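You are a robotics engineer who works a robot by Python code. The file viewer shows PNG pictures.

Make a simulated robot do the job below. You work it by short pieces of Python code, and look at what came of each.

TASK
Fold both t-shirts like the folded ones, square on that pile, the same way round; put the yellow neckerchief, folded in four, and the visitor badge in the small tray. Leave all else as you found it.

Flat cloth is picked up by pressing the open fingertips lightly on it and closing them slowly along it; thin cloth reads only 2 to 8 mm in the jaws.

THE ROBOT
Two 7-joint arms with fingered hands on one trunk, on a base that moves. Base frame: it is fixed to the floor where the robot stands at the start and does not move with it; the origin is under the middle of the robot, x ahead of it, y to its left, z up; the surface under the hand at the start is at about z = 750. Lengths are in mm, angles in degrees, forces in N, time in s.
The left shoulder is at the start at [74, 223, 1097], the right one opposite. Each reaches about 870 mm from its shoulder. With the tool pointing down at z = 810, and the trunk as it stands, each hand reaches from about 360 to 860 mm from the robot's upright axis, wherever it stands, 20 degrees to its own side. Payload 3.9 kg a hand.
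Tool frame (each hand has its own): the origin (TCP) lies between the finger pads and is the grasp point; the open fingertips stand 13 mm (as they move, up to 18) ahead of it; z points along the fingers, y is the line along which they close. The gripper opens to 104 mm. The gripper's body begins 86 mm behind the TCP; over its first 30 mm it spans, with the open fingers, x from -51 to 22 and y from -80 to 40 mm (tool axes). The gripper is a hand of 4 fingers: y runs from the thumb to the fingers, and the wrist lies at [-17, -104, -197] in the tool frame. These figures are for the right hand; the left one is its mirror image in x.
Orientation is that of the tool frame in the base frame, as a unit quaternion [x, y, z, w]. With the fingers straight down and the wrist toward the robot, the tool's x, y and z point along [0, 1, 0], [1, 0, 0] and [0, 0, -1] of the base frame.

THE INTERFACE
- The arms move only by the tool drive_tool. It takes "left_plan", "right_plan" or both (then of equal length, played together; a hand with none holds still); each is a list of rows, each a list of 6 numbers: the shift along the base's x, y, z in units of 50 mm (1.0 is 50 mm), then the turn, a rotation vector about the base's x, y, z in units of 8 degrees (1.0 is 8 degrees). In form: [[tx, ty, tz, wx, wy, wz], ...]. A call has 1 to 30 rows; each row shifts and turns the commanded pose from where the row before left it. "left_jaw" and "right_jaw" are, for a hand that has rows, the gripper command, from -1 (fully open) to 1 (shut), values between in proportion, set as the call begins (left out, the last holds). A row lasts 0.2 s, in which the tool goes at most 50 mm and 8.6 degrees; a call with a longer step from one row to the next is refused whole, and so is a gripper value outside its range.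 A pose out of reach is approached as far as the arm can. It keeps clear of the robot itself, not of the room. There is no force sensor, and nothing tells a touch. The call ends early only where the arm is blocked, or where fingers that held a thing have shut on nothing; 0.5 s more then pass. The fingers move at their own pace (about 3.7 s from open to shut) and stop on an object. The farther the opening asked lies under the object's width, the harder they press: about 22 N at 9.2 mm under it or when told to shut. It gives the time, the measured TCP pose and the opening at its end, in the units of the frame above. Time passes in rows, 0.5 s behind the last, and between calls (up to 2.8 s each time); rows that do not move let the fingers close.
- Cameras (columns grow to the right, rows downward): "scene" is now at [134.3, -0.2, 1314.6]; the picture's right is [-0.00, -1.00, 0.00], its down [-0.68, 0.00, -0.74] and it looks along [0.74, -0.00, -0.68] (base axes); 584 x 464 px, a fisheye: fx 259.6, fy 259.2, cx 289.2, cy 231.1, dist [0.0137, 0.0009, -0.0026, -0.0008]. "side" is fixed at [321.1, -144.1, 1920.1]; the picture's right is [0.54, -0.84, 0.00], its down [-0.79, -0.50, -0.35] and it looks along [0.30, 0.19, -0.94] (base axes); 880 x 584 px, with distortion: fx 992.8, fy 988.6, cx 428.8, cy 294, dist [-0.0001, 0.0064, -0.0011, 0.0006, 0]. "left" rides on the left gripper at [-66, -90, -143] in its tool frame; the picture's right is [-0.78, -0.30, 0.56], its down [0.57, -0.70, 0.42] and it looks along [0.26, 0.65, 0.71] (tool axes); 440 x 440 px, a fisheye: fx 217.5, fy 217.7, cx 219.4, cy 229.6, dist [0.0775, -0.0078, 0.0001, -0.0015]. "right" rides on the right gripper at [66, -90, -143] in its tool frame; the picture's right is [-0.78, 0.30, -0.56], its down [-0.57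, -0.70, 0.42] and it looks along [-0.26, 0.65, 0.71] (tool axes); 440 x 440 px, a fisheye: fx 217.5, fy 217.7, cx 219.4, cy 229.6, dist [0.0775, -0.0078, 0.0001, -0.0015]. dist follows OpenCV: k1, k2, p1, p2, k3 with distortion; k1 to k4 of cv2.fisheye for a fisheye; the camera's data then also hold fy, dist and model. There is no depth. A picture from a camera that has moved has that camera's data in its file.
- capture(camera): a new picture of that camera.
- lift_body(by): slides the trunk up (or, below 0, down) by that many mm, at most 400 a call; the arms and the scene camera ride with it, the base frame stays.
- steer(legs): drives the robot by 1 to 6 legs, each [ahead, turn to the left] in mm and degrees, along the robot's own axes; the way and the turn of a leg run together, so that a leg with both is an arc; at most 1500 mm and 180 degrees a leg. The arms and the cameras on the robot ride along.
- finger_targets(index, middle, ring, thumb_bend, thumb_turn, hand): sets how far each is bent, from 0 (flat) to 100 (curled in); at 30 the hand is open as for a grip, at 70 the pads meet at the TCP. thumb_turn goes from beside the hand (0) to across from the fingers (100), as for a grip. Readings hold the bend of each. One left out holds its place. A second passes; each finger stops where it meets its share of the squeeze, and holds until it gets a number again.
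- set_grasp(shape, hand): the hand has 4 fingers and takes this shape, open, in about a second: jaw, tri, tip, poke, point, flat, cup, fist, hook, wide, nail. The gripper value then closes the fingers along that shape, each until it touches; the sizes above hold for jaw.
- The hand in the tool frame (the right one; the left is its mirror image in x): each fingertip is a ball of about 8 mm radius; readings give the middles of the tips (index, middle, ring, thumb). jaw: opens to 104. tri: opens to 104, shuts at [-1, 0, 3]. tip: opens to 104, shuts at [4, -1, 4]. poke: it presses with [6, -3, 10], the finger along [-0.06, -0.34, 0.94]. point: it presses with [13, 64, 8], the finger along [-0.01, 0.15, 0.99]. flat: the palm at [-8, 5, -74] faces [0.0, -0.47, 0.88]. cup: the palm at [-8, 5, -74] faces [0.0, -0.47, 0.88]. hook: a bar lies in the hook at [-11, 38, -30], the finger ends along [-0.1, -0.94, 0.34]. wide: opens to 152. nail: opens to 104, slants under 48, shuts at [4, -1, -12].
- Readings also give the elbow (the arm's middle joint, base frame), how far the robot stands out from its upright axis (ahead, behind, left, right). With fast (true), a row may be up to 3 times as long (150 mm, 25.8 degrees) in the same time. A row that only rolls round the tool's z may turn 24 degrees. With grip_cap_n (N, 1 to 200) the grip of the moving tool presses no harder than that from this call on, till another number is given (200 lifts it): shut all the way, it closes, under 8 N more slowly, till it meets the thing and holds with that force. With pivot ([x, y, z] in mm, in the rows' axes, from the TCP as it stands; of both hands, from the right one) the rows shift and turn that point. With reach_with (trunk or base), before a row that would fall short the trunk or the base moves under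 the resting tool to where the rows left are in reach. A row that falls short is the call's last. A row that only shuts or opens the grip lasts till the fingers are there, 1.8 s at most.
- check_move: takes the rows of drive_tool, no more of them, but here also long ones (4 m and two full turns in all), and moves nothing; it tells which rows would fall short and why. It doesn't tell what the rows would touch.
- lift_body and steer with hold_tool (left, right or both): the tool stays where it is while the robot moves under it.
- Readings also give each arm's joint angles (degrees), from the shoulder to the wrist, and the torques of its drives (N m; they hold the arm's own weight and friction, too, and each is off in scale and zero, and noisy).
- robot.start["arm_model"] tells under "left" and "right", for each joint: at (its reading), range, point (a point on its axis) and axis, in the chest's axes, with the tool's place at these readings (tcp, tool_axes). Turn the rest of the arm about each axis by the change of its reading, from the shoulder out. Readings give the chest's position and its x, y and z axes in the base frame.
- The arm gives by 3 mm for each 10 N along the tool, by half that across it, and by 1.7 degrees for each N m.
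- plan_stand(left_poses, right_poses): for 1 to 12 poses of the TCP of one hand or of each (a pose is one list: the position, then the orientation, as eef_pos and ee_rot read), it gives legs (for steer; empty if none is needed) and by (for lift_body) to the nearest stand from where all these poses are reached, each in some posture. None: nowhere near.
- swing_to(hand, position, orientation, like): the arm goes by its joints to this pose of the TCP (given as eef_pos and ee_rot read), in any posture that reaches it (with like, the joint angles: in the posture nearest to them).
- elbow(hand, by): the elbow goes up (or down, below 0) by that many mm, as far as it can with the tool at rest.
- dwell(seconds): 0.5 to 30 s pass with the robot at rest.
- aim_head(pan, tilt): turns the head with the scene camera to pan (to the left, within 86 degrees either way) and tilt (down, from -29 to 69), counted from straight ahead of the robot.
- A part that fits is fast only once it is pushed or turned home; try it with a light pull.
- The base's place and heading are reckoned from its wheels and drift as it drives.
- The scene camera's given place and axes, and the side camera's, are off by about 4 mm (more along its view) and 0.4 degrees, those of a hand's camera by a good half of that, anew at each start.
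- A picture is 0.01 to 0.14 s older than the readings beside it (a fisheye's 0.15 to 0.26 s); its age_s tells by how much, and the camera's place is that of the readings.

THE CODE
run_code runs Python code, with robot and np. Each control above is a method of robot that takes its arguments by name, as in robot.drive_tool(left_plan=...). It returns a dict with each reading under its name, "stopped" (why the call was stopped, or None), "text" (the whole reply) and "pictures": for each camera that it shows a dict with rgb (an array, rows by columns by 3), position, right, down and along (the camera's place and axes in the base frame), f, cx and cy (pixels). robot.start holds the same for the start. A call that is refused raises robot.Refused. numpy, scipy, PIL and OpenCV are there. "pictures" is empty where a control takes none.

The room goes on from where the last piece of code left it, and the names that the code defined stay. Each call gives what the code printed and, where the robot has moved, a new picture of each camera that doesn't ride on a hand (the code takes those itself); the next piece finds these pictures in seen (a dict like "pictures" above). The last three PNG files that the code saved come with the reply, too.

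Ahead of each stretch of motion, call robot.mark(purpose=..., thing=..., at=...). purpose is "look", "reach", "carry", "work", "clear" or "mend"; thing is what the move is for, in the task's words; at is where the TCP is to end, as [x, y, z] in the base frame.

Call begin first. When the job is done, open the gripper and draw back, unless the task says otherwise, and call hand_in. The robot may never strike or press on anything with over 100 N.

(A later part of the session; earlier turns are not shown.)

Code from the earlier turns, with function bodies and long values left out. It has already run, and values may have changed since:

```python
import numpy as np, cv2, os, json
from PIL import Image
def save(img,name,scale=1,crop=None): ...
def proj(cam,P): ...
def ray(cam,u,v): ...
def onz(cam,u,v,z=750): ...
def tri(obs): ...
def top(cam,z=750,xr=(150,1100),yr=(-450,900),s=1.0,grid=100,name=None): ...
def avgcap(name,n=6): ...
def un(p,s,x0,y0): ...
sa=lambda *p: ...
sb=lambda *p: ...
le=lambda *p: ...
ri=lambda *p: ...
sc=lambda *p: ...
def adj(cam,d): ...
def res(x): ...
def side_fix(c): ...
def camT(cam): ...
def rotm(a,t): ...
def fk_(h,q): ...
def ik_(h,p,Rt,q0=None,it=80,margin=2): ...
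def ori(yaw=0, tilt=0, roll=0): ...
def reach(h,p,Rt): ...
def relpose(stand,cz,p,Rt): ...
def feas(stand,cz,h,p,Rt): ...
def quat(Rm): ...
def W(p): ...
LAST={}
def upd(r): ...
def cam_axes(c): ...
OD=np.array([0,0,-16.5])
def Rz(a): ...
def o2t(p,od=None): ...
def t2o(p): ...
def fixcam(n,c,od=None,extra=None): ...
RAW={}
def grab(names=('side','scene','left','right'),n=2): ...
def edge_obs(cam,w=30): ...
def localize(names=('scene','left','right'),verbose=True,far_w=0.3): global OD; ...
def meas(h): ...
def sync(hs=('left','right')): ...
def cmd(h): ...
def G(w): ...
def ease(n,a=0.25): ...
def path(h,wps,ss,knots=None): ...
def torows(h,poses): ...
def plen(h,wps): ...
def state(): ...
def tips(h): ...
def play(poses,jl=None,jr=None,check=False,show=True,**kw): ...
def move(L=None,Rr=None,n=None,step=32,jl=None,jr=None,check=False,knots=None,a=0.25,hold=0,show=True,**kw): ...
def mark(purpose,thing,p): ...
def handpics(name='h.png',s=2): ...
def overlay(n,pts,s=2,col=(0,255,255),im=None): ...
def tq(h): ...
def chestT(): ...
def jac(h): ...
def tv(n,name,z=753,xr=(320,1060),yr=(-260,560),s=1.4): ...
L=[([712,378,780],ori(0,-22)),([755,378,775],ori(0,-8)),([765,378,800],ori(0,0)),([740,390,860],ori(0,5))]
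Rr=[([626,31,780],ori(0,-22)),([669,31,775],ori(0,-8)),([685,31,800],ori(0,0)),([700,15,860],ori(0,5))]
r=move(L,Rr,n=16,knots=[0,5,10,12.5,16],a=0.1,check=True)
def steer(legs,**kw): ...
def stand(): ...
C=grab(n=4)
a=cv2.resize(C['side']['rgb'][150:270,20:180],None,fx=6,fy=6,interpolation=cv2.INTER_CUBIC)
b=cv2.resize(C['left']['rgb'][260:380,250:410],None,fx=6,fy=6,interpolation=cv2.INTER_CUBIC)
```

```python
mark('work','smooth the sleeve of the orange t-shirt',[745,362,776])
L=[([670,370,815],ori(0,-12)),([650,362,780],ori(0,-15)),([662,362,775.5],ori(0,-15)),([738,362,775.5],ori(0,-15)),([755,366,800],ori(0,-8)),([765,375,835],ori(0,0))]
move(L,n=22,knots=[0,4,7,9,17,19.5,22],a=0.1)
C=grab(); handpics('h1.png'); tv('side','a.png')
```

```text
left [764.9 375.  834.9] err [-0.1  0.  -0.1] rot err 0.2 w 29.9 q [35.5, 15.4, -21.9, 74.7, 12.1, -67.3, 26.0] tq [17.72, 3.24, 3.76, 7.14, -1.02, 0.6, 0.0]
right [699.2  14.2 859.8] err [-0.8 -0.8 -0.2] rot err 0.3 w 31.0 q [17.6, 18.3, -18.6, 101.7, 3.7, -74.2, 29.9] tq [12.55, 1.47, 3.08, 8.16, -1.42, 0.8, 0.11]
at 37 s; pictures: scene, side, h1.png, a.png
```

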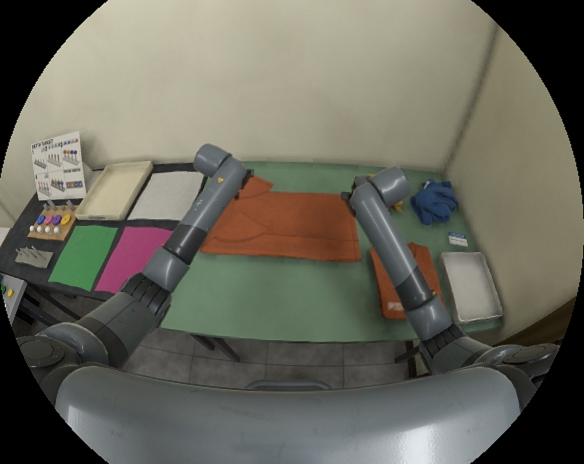

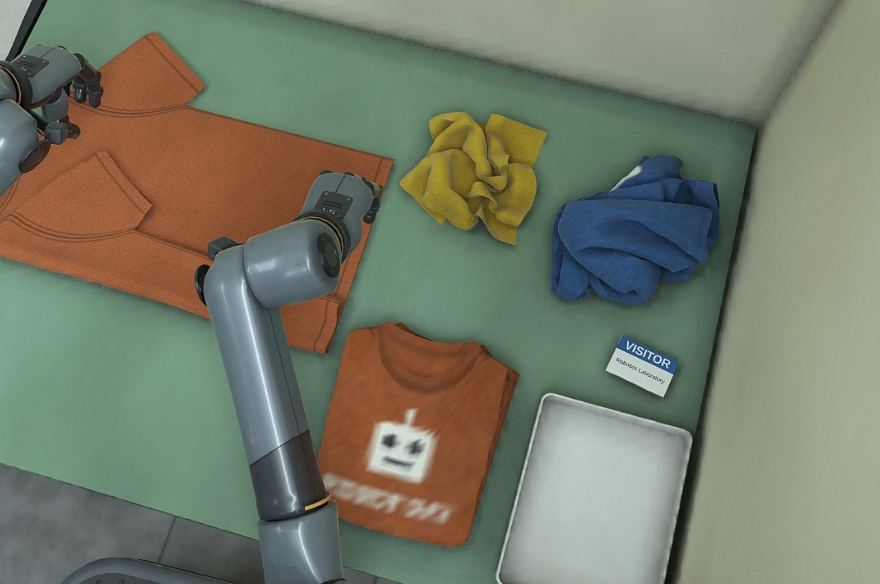

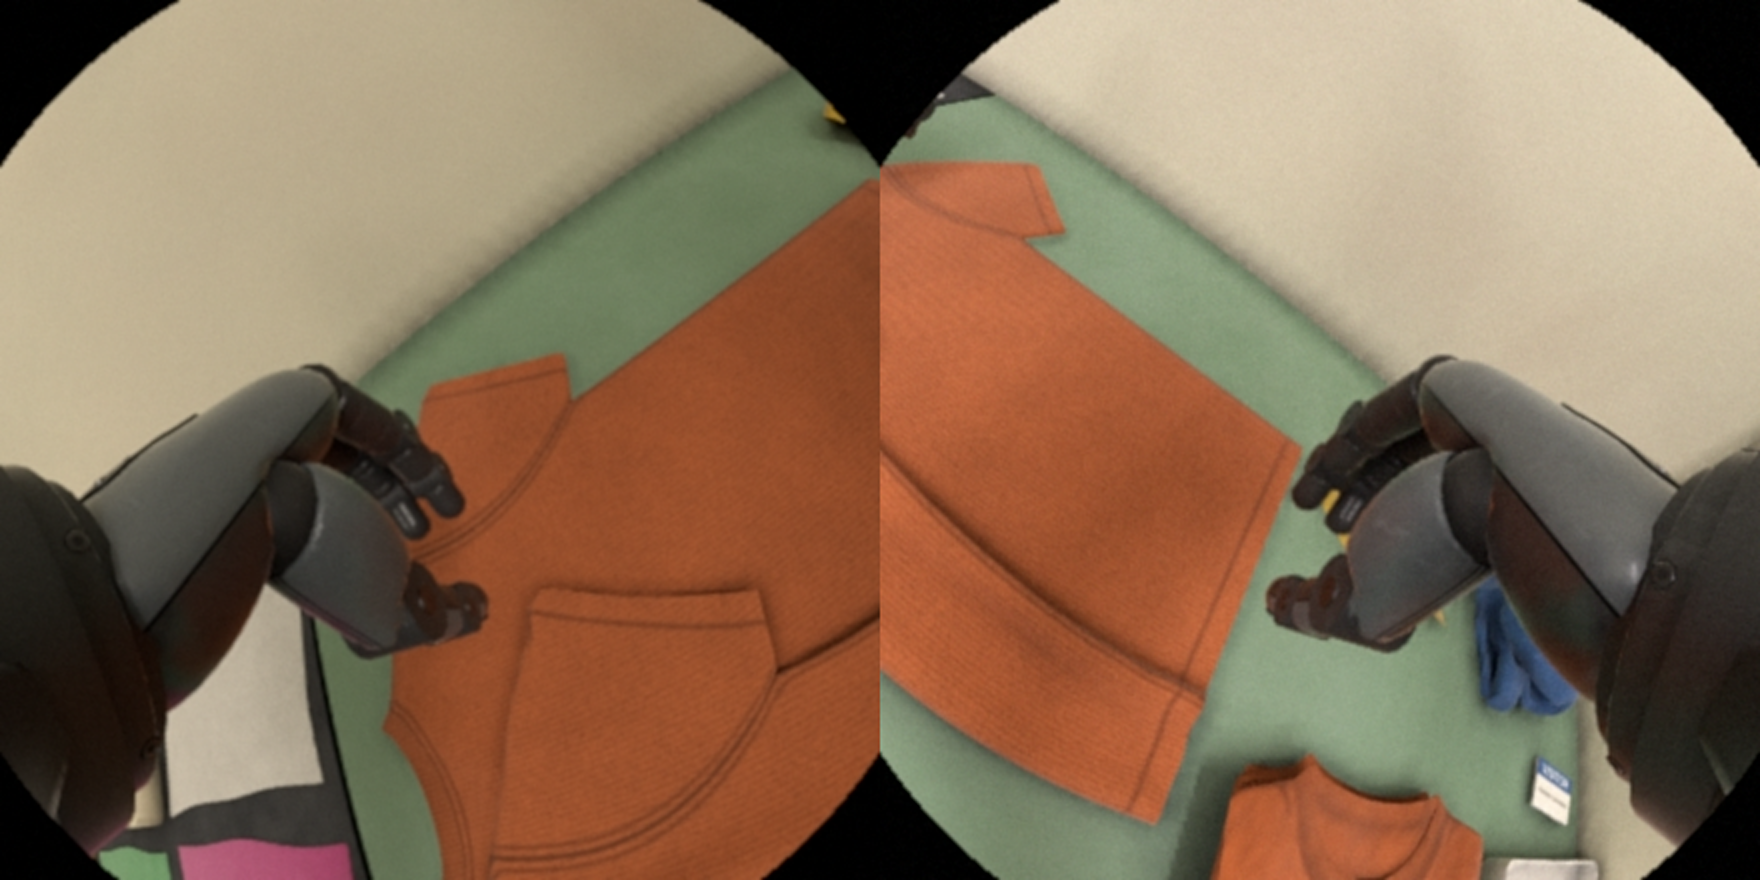

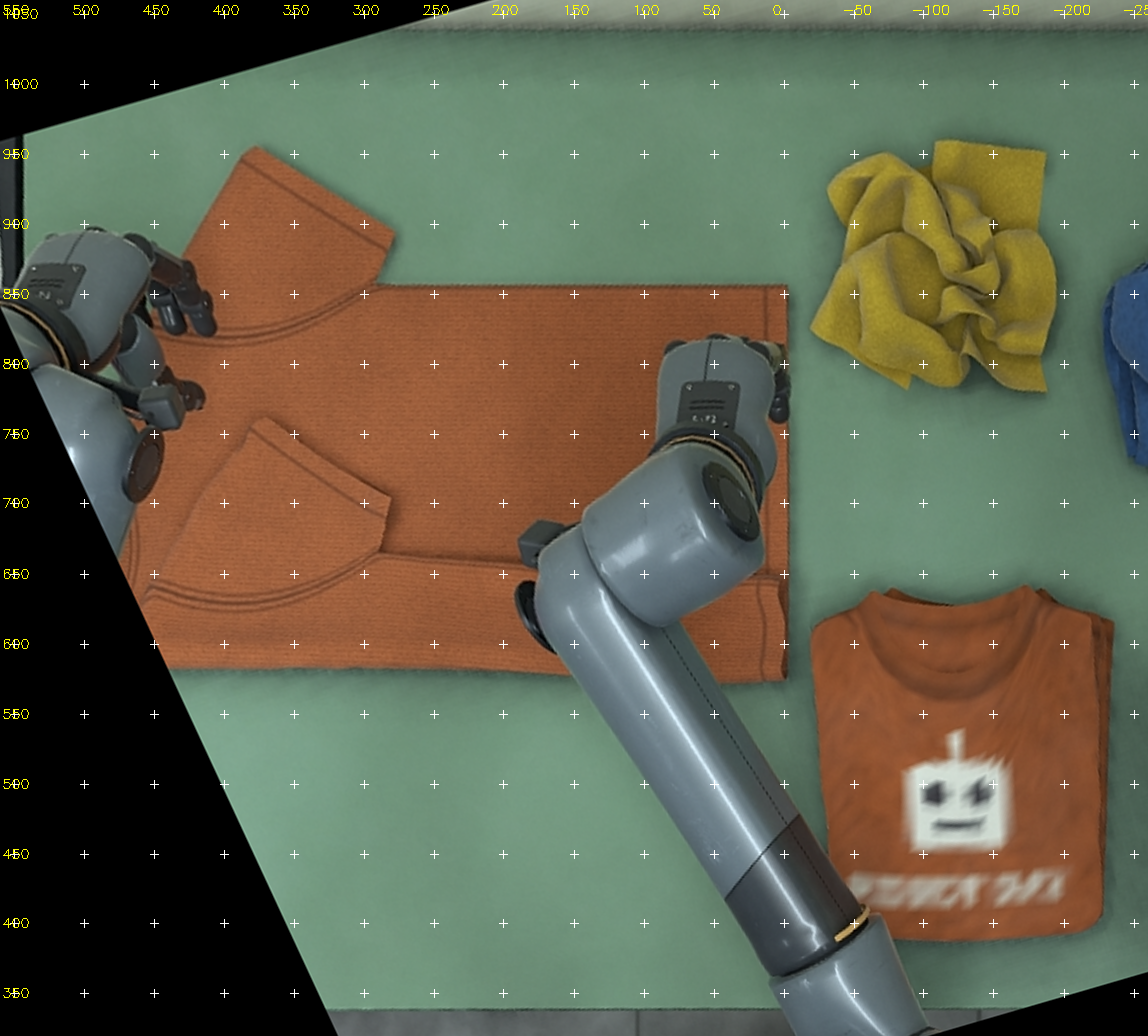

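```python
mark('reach','the orange t-shirt, far sleeve and hem corner',[923,371,765])
steer([[105,-2.5]])
C=grab(); localize(); C={n:fixcam(n,RAW[n]) for n in RAW}; print(stand()); state()
L=[([920,371,800],ori(0)),([923,371,775],ori(0))]; Rr=[([828,30,810],ori(0)),([830,30,775],ori(0))]
r=move(L,Rr,check=True)
if 'every row' in r['text']:
    move(L,Rr,n=7)
    C=grab()
    ims=[]
    for h in('left','right'):
        t=tips(h).copy(); t[:,2]=753; im=overlay(h,t,col=(255,255,0)); overlay(h,[[956,377,753],[856,-3,753],[894,278,753],[856,290,753]],col=(255,0,255),im=im); ims.append(im)
    Image.fromarray(np.hstack(ims)).save('h.png')
```

```text
OD [  4.12   5.84 -16.09]
scene {'near': (46, -0.2), 'far': (38, -2.3), 'left': (15, 0.4), 'right': (20, -1.1)}
left {'far': (2, -0.6), 'left': (1, 1.1)}
right {'far': (10, -1.5), 'right': (2, 6.6)}
[ 166.32  189.7     0.1  1186.8 ]
left [874.7 350.2 834. ] err [0. 0. 0.] rot err 0.0 w 29.9 q [35.6, 15.4, -21.9, 74.6, 12.1, -67.4, 26.0] tq [17.95, 3.07, 3.63, 7.05, -1.03, 0.62, 0.04]
right [793.9  -7.  858.6] err [0. 0. 0.] rot err 0.0 w 31.0 q [17.6, 18.3, -18.6, 101.7, 3.7, -74.2, 29.9] tq [11.99, 1.37, 3.39, 8.33, -1.34, 0.73, 0.05]
every row is in reach
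left fingertips at the last pose, as now bent (base frame): [[804.0, 603.0, 772.0], [800.0, 622.0, 772.0], [794.0, 641.0, 775.0], [758.0, 599.0, 773.0]]
right fingertips at the last pose, as now bent (base frame): [[806.0, 267.0, 772.0], [811.0, 248.0, 772.0], [817.0, 228.0, 776.0], [763.0, 245.0, 773.0]]
left [922.2 371.5 775.5] err [-0.8  0.5  0.5] rot err 0.1 w 29.9 q [45.5, 12.6, -23.3, 47.3, 14.3, -51.0, 25.4] tq [19.54, 3.61, 2.48, 7.21, -1.11, 0.72, 0.08]
right [829.1  30.5 776. ] err [-0.9  0.5  1. ] rot err 0.2 w 31.0 q [24.8, 13.7, -23.0, 80.0, 4.7, -63.8, 30.3] tq [13.27, 0.41, 2.87, 8.52, -1.42, 0.71, 0.11]
at 40 s; pictures: scene, side, h.png
```

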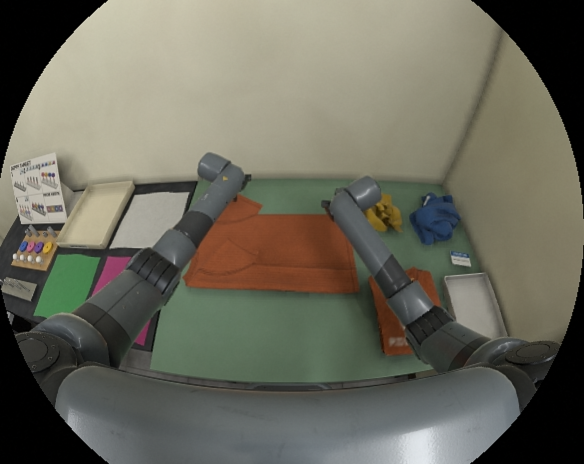

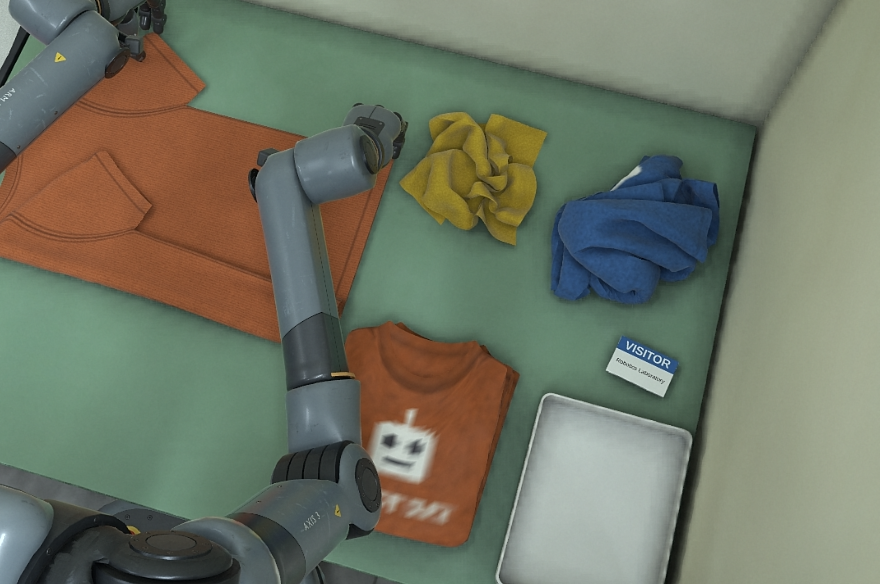

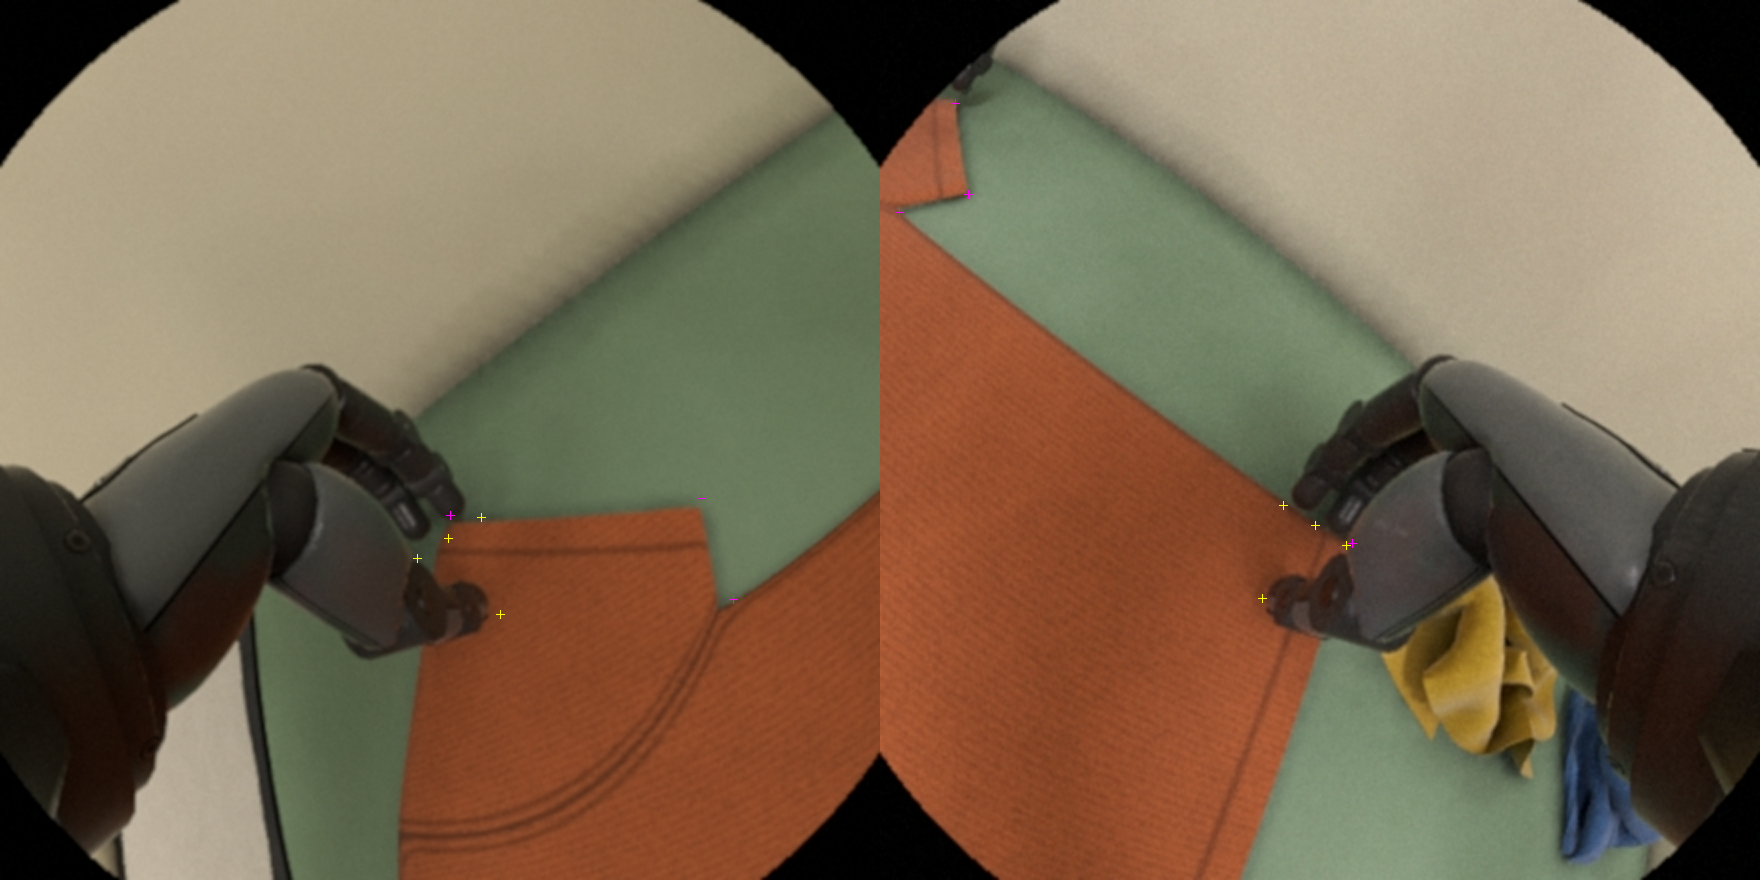

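```python
def fz(h,base):
    return (base[h][5]-tq(h)[5])/jac(h)[5,2]
def pinch(pl=None,pr=None,dl=(0,0),dr=(0,0),n=3,F=5,nclose=7,w=None):
    base={h:tq(h) for h in('left','right')}
    move(None if pl is None else [(pl,None)],None if pr is None else [(pr,None)],n=n,show=False)
    tg={}
    for h,p,d in(('left',pl,dl),('right',pr,dr)):
        if p is None: tg[h]=None; continue
        e=meas(h)[0][2]-p[2]; j=jac(h)[5,2]
        f=fz(h,base) if abs(j)>0.06 else e/0.3
        dz=float(np.clip((f-F)*0.5,-2.5,2)); print(h,'force %.1f err z %.1f dz %.1f j %.2f'%(f,e,dz,j))
        p1=np.array(p,float)+[0,0,dz]; tg[h]=[(p1,None),(p1+[d[0],d[1],0],None)]
    move(tg['left'],tg['right'],n=nclose,a=0,knots=[0,1,nclose],jl=1,jr=1,hold=1)
    for h in tg:
        if tg[h]: print('   ',LAST[h+'_fingertips'])
pinch([918,371,762],[829,30,762],(-13,0),(-13,0))
mark('work','fold the far side of the orange t-shirt',[640,371,780])
move([([896,371,790],None),([858,371,842],ori(0,5))],[([815,30,780],None),([803,30,803],ori(0,5))],n=7,knots=[0,1,2.5])
C=grab(); handpics('h1.png'); tv('side','a.png')
```

```text
left force 1.7 err z 1.3 dz -1.6 j 0.10
right force 4.2 err z 3.2 dz -0.4 j 0.10
left [903.8 371.2 762.9] err [-1.2  0.2  2.5] rot err 0.4 w 0.0 q [40.6, 12.9, -23.2, 53.1, 12.0, -51.9, 26.6] tq [15.88, 3.91, 2.61, 5.98, -0.81, 0.12, -0.04]
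right [815.4  30.5 766.3] err [-0.6  0.5  4.7] rot err 0.4 w 0.0 q [22.0, 13.6, -23.5, 82.0, 3.2, -63.1, 30.8] tq [9.56, 0.15, 1.94, 6.58, -0.86, 0.15, 0.06]
    [[-6.5, 4.1, 4.7], [11.0, 4.0, 4.6], [28.9, 1.0, 0.8], [0.7, -6.8, 3.7]]
    [[6.8, 5.4, 5.1], [-11.1, 5.1, 5.2], [-28.9, 0.4, 0.8], [-0.4, -9.3, 3.9]]
left [857.  371.7 843.2] err [-1.   0.7  1.2] rot err 0.2 w 0.0 q [28.3, 16.7, -20.1, 84.1, 6.9, -66.2, 28.1] tq [16.58, 2.62, 3.71, 7.06, -1.01, 0.62, 0.0]
right [801.9  30.4 803.7] err [-1.1  0.4  0.7] rot err 0.3 w 0.0 q [17.7, 14.6, -23.0, 92.5, 0.1, -65.5, 31.4] tq [12.25, 0.59, 3.17, 8.32, -1.35, 0.65, 0.06]
at 45 s; pictures: scene, side, h1.png, a.png
```

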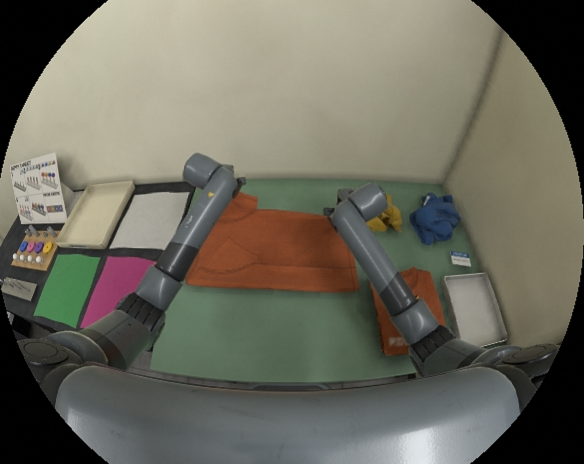

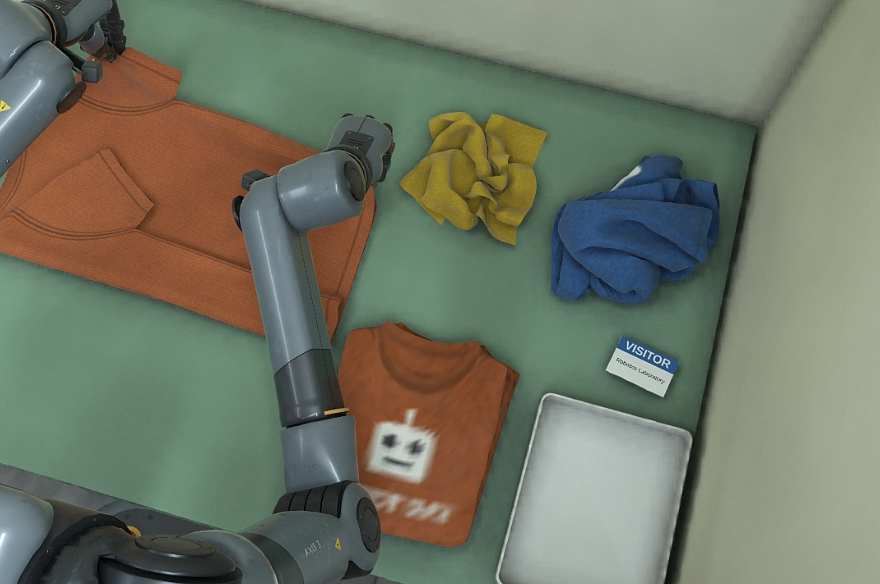

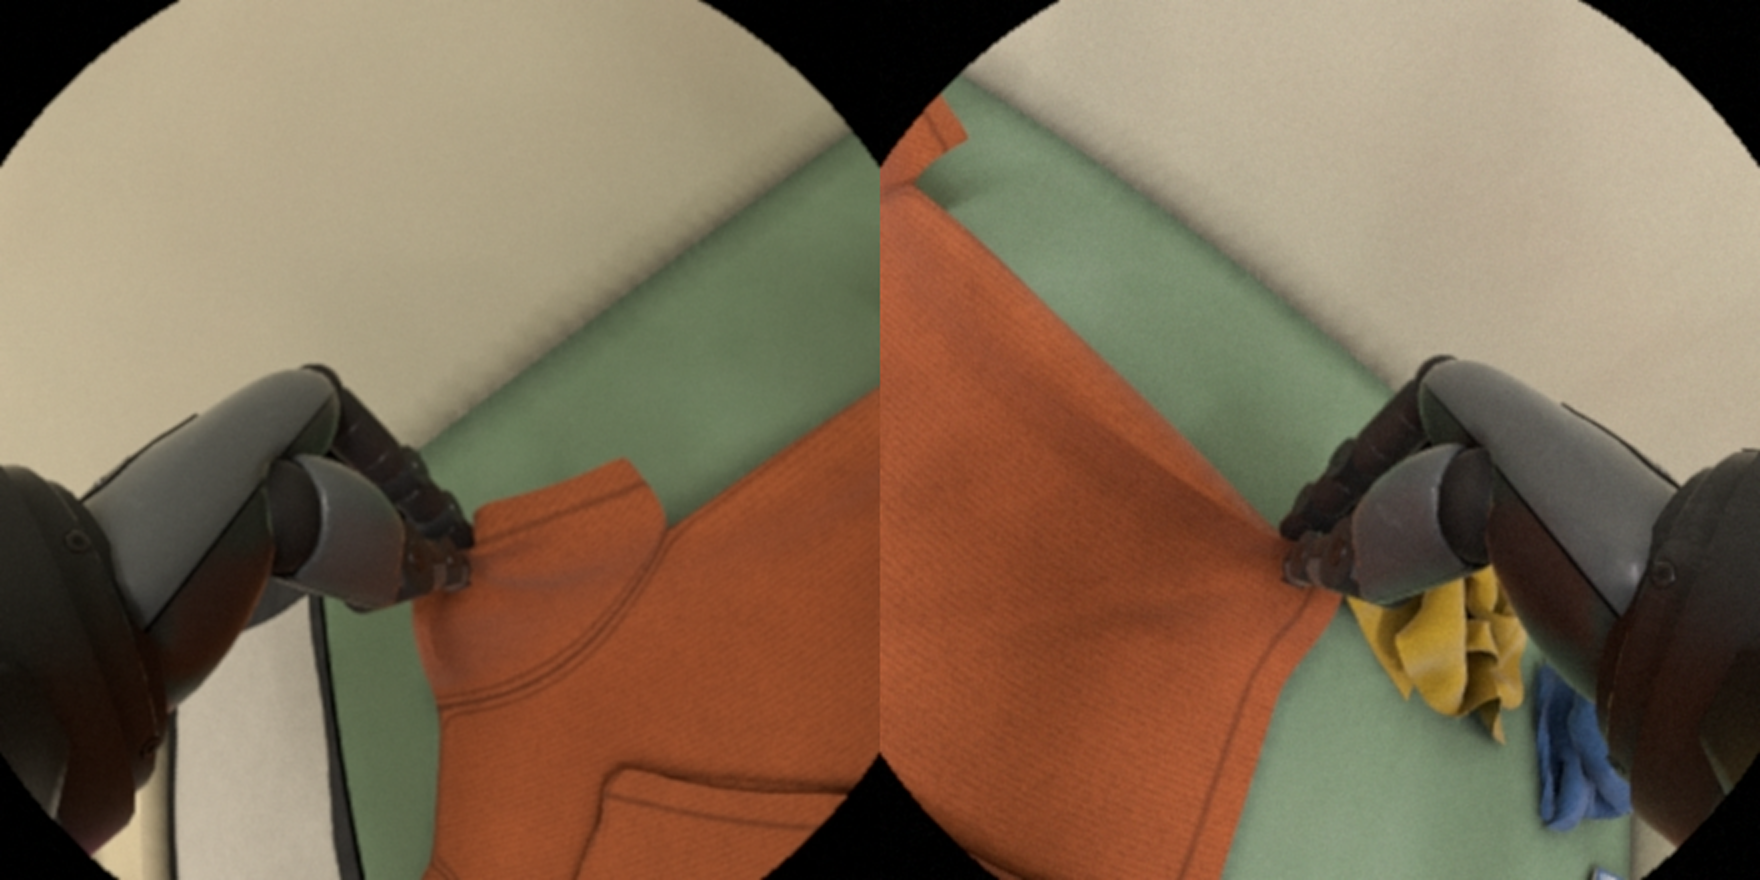

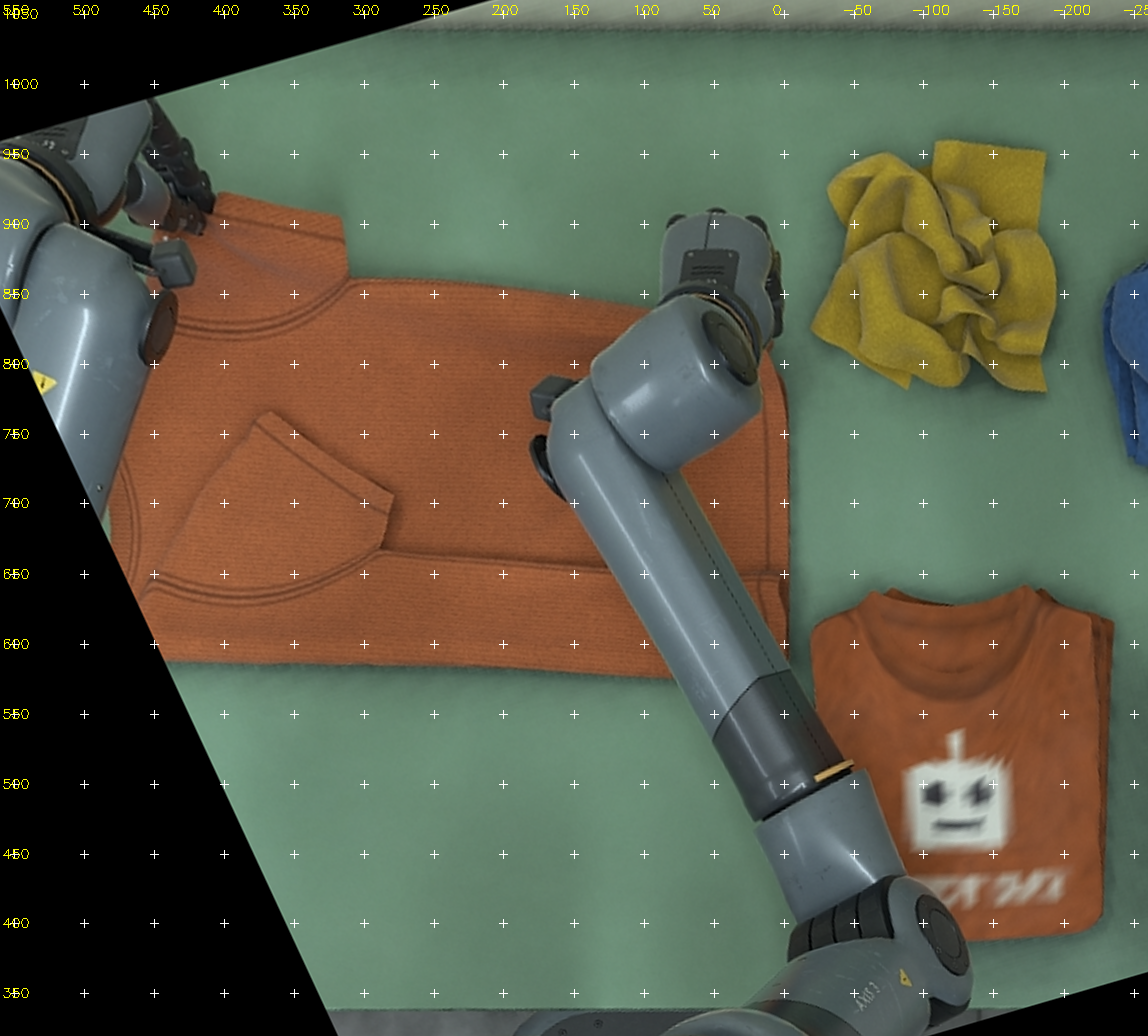

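```python
L=[([778,371,872],ori(0,15)),([705,371,842],ori(0,27)),([663,371,790],ori(0,35))]
Rr=[([772,30,812],ori(0,15)),([745,30,802],ori(0,27)),([727,30,786],ori(0,35))]
r=move(L,Rr,n=12,knots=[0,1,2,3],check=True)
if 'every row' in r['text']:
    move(L,Rr,n=12,knots=[0,1,2,3])
    C=grab(); handpics('h1.png'); tv('side','a.png',z=757); tv('scene','b.png',z=757)
```

```text
every row is in reach
left fingertips at the last pose, as now bent (base frame): [[539.0, 528.0, 789.0], [534.0, 546.0, 790.0], [524.0, 562.0, 791.0], [527.0, 533.0, 784.0]]
right fingertips at the last pose, as now bent (base frame): [[692.0, 232.0, 786.0], [698.0, 215.0, 786.0], [695.0, 195.0, 787.0], [683.0, 221.0, 779.0]]
left [661.8 371.2 790.4] err [-1.2  0.2  0.4] rot err 0.1 w 0.0 q [-25.7, 10.0, -21.5, 109.3, -53.5, -18.7, 58.3] tq [3.8, 0.11, 0.26, 8.62, -0.62, 0.47, 0.02]
right [725.7  30.5 786.7] err [-1.3  0.5  0.7] rot err 0.2 w 0.0 q [-12.7, 9.8, -22.8, 99.2, -52.6, -23.2, 61.4] tq [4.92, -0.58, 0.84, 9.72, -0.97, 0.48, 0.05]
at 49 s; pictures: scene, side, h1.png, a.png, b.png
```

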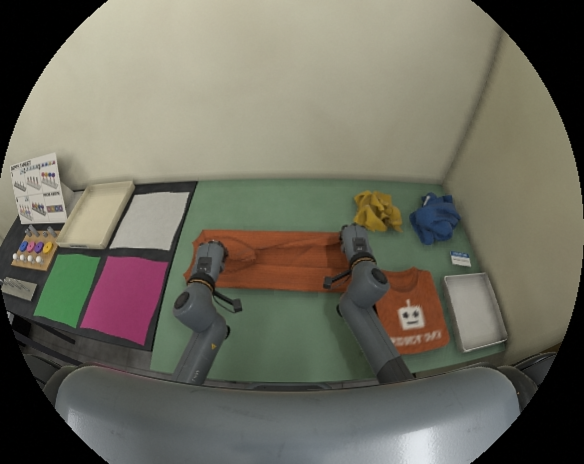

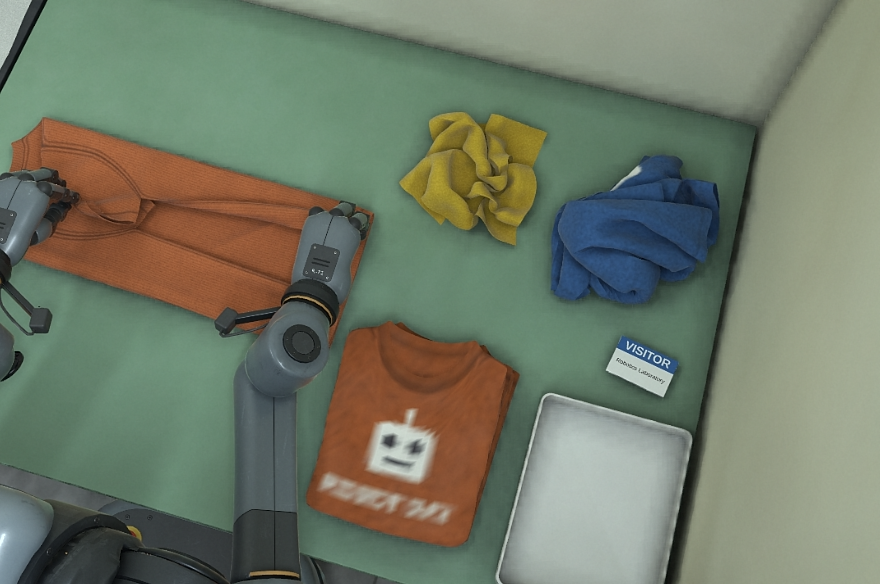

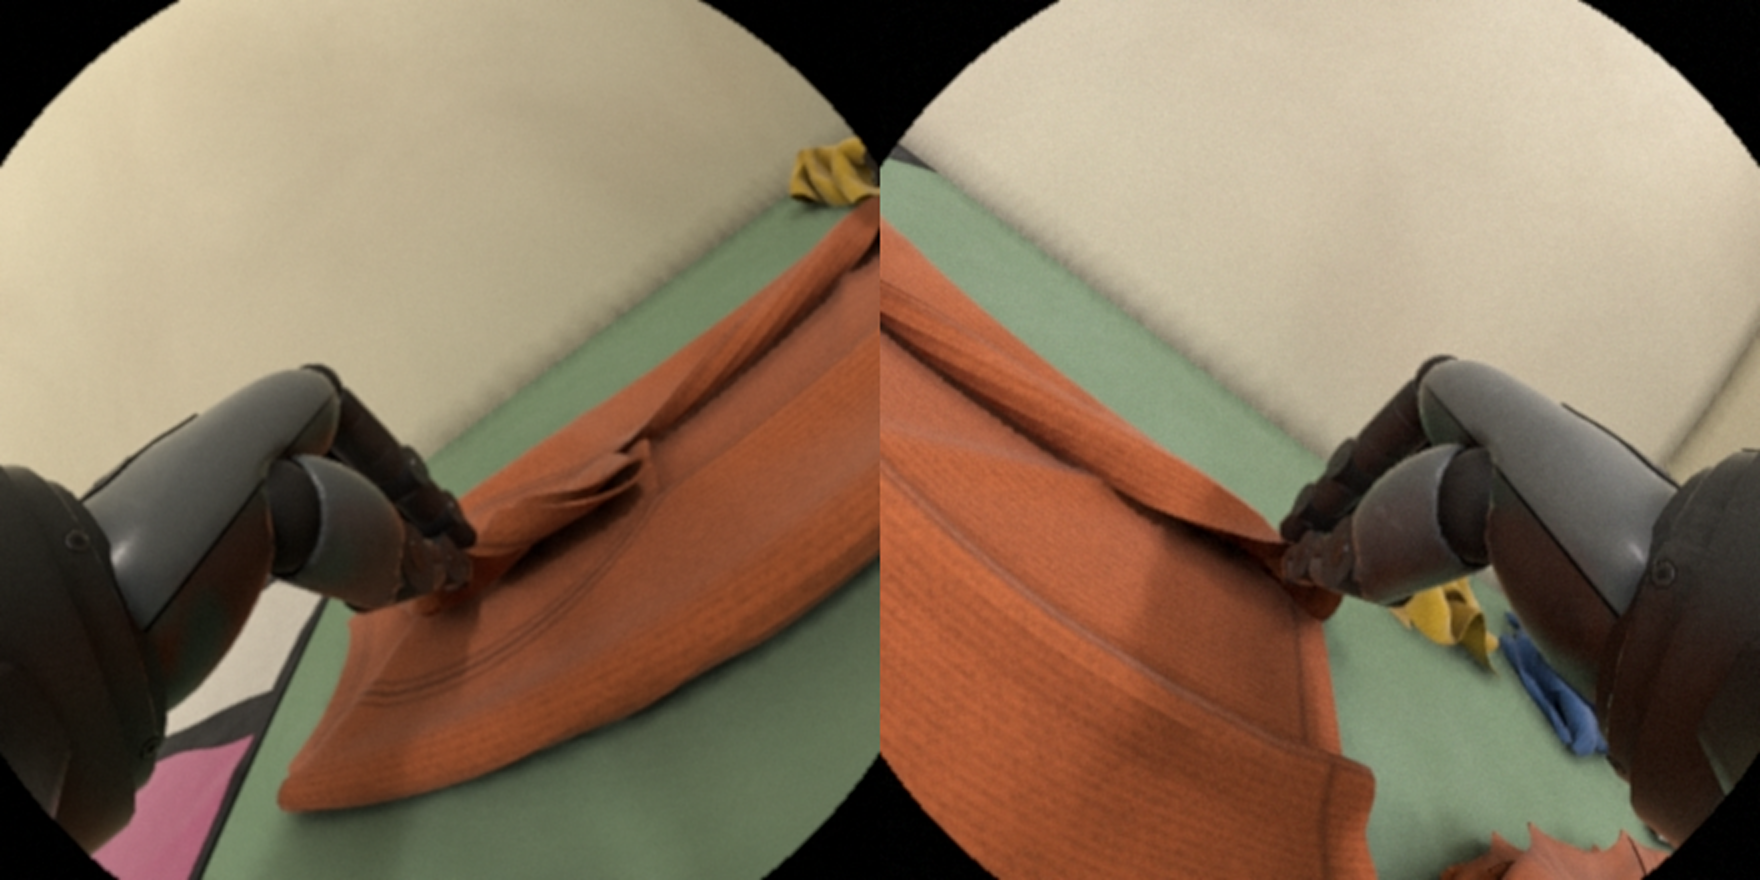

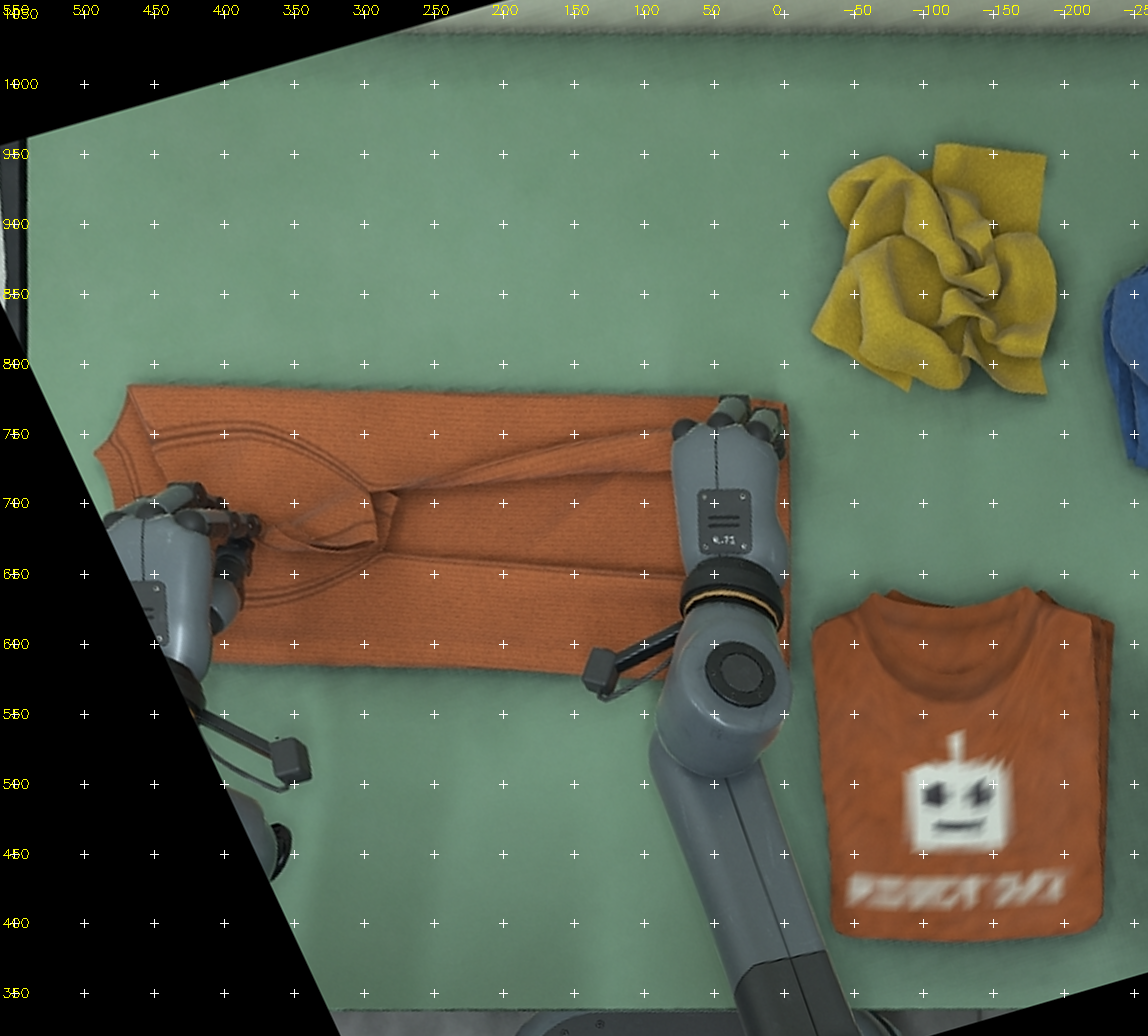

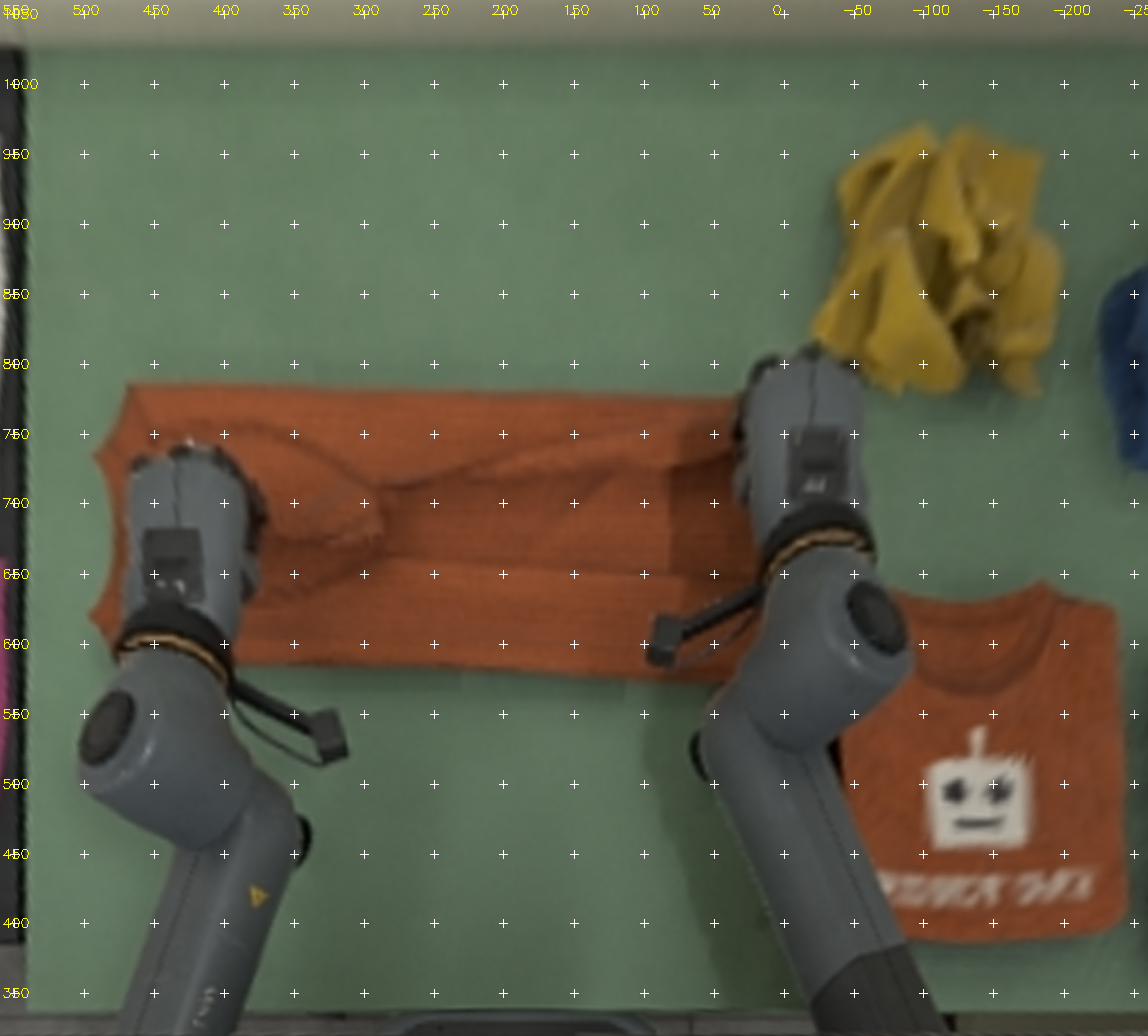

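```python
mark('clear','the far side of the orange t-shirt',[590,400,860])
L=[([650,368,784],ori(0,15)),([636,366,779],ori(0,-8)),([592,364,778],ori(0,-10)),([580,372,805],ori(0,-8)),([590,420,860],ori(-5,0))]
Rr=[([714,30,782],ori(0,15)),([700,30,777],ori(0,-4)),([665,30,776],ori(0,-6)),([650,30,803],ori(0,-4)),([620,40,860],ori(0,0))]
kn=[0,3.5,7,12,15,19]
r=move(L,Rr,n=19,knots=kn,a=0.1,check=True)
if 'every row' in r['text']:
    move(L,Rr,n=19,knots=kn,a=0.1,jl=G(30),jr=G(30))
    C=grab(); handpics('h1.png'); tv('side','a.png',z=757); tv('scene','b.png',z=757)
```

```text
every row is in reach
left fingertips at the last pose, as now bent (base frame): [[452.0, 554.0, 856.0], [450.0, 572.0, 856.0], [442.0, 589.0, 860.0], [440.0, 560.0, 857.0]]
right fingertips at the last pose, as now bent (base frame): [[584.0, 211.0, 856.0], [590.0, 194.0, 855.0], [589.0, 175.0, 861.0], [574.0, 200.0, 857.0]]
left [588.8 420.5 861.4] err [-1.2  0.5  1.4] rot err 0.3 w 30.6 q [-16.1, 35.4, -17.2, 140.6, 11.2, -77.1, 29.2] tq [4.73, 3.81, 3.58, 6.85, -1.15, 0.64, 0.08]
right [619.1  40.2 861.5] err [-0.9  0.2  1.5] rot err 0.2 w 28.4 q [-3.5, 24.1, -31.2, 132.7, -3.5, -86.5, 37.8] tq [5.29, -0.19, 2.53, 8.18, -1.36, 0.5, 0.12]
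at 53 s; pictures: scene, side, h1.png, a.png, b.png
```

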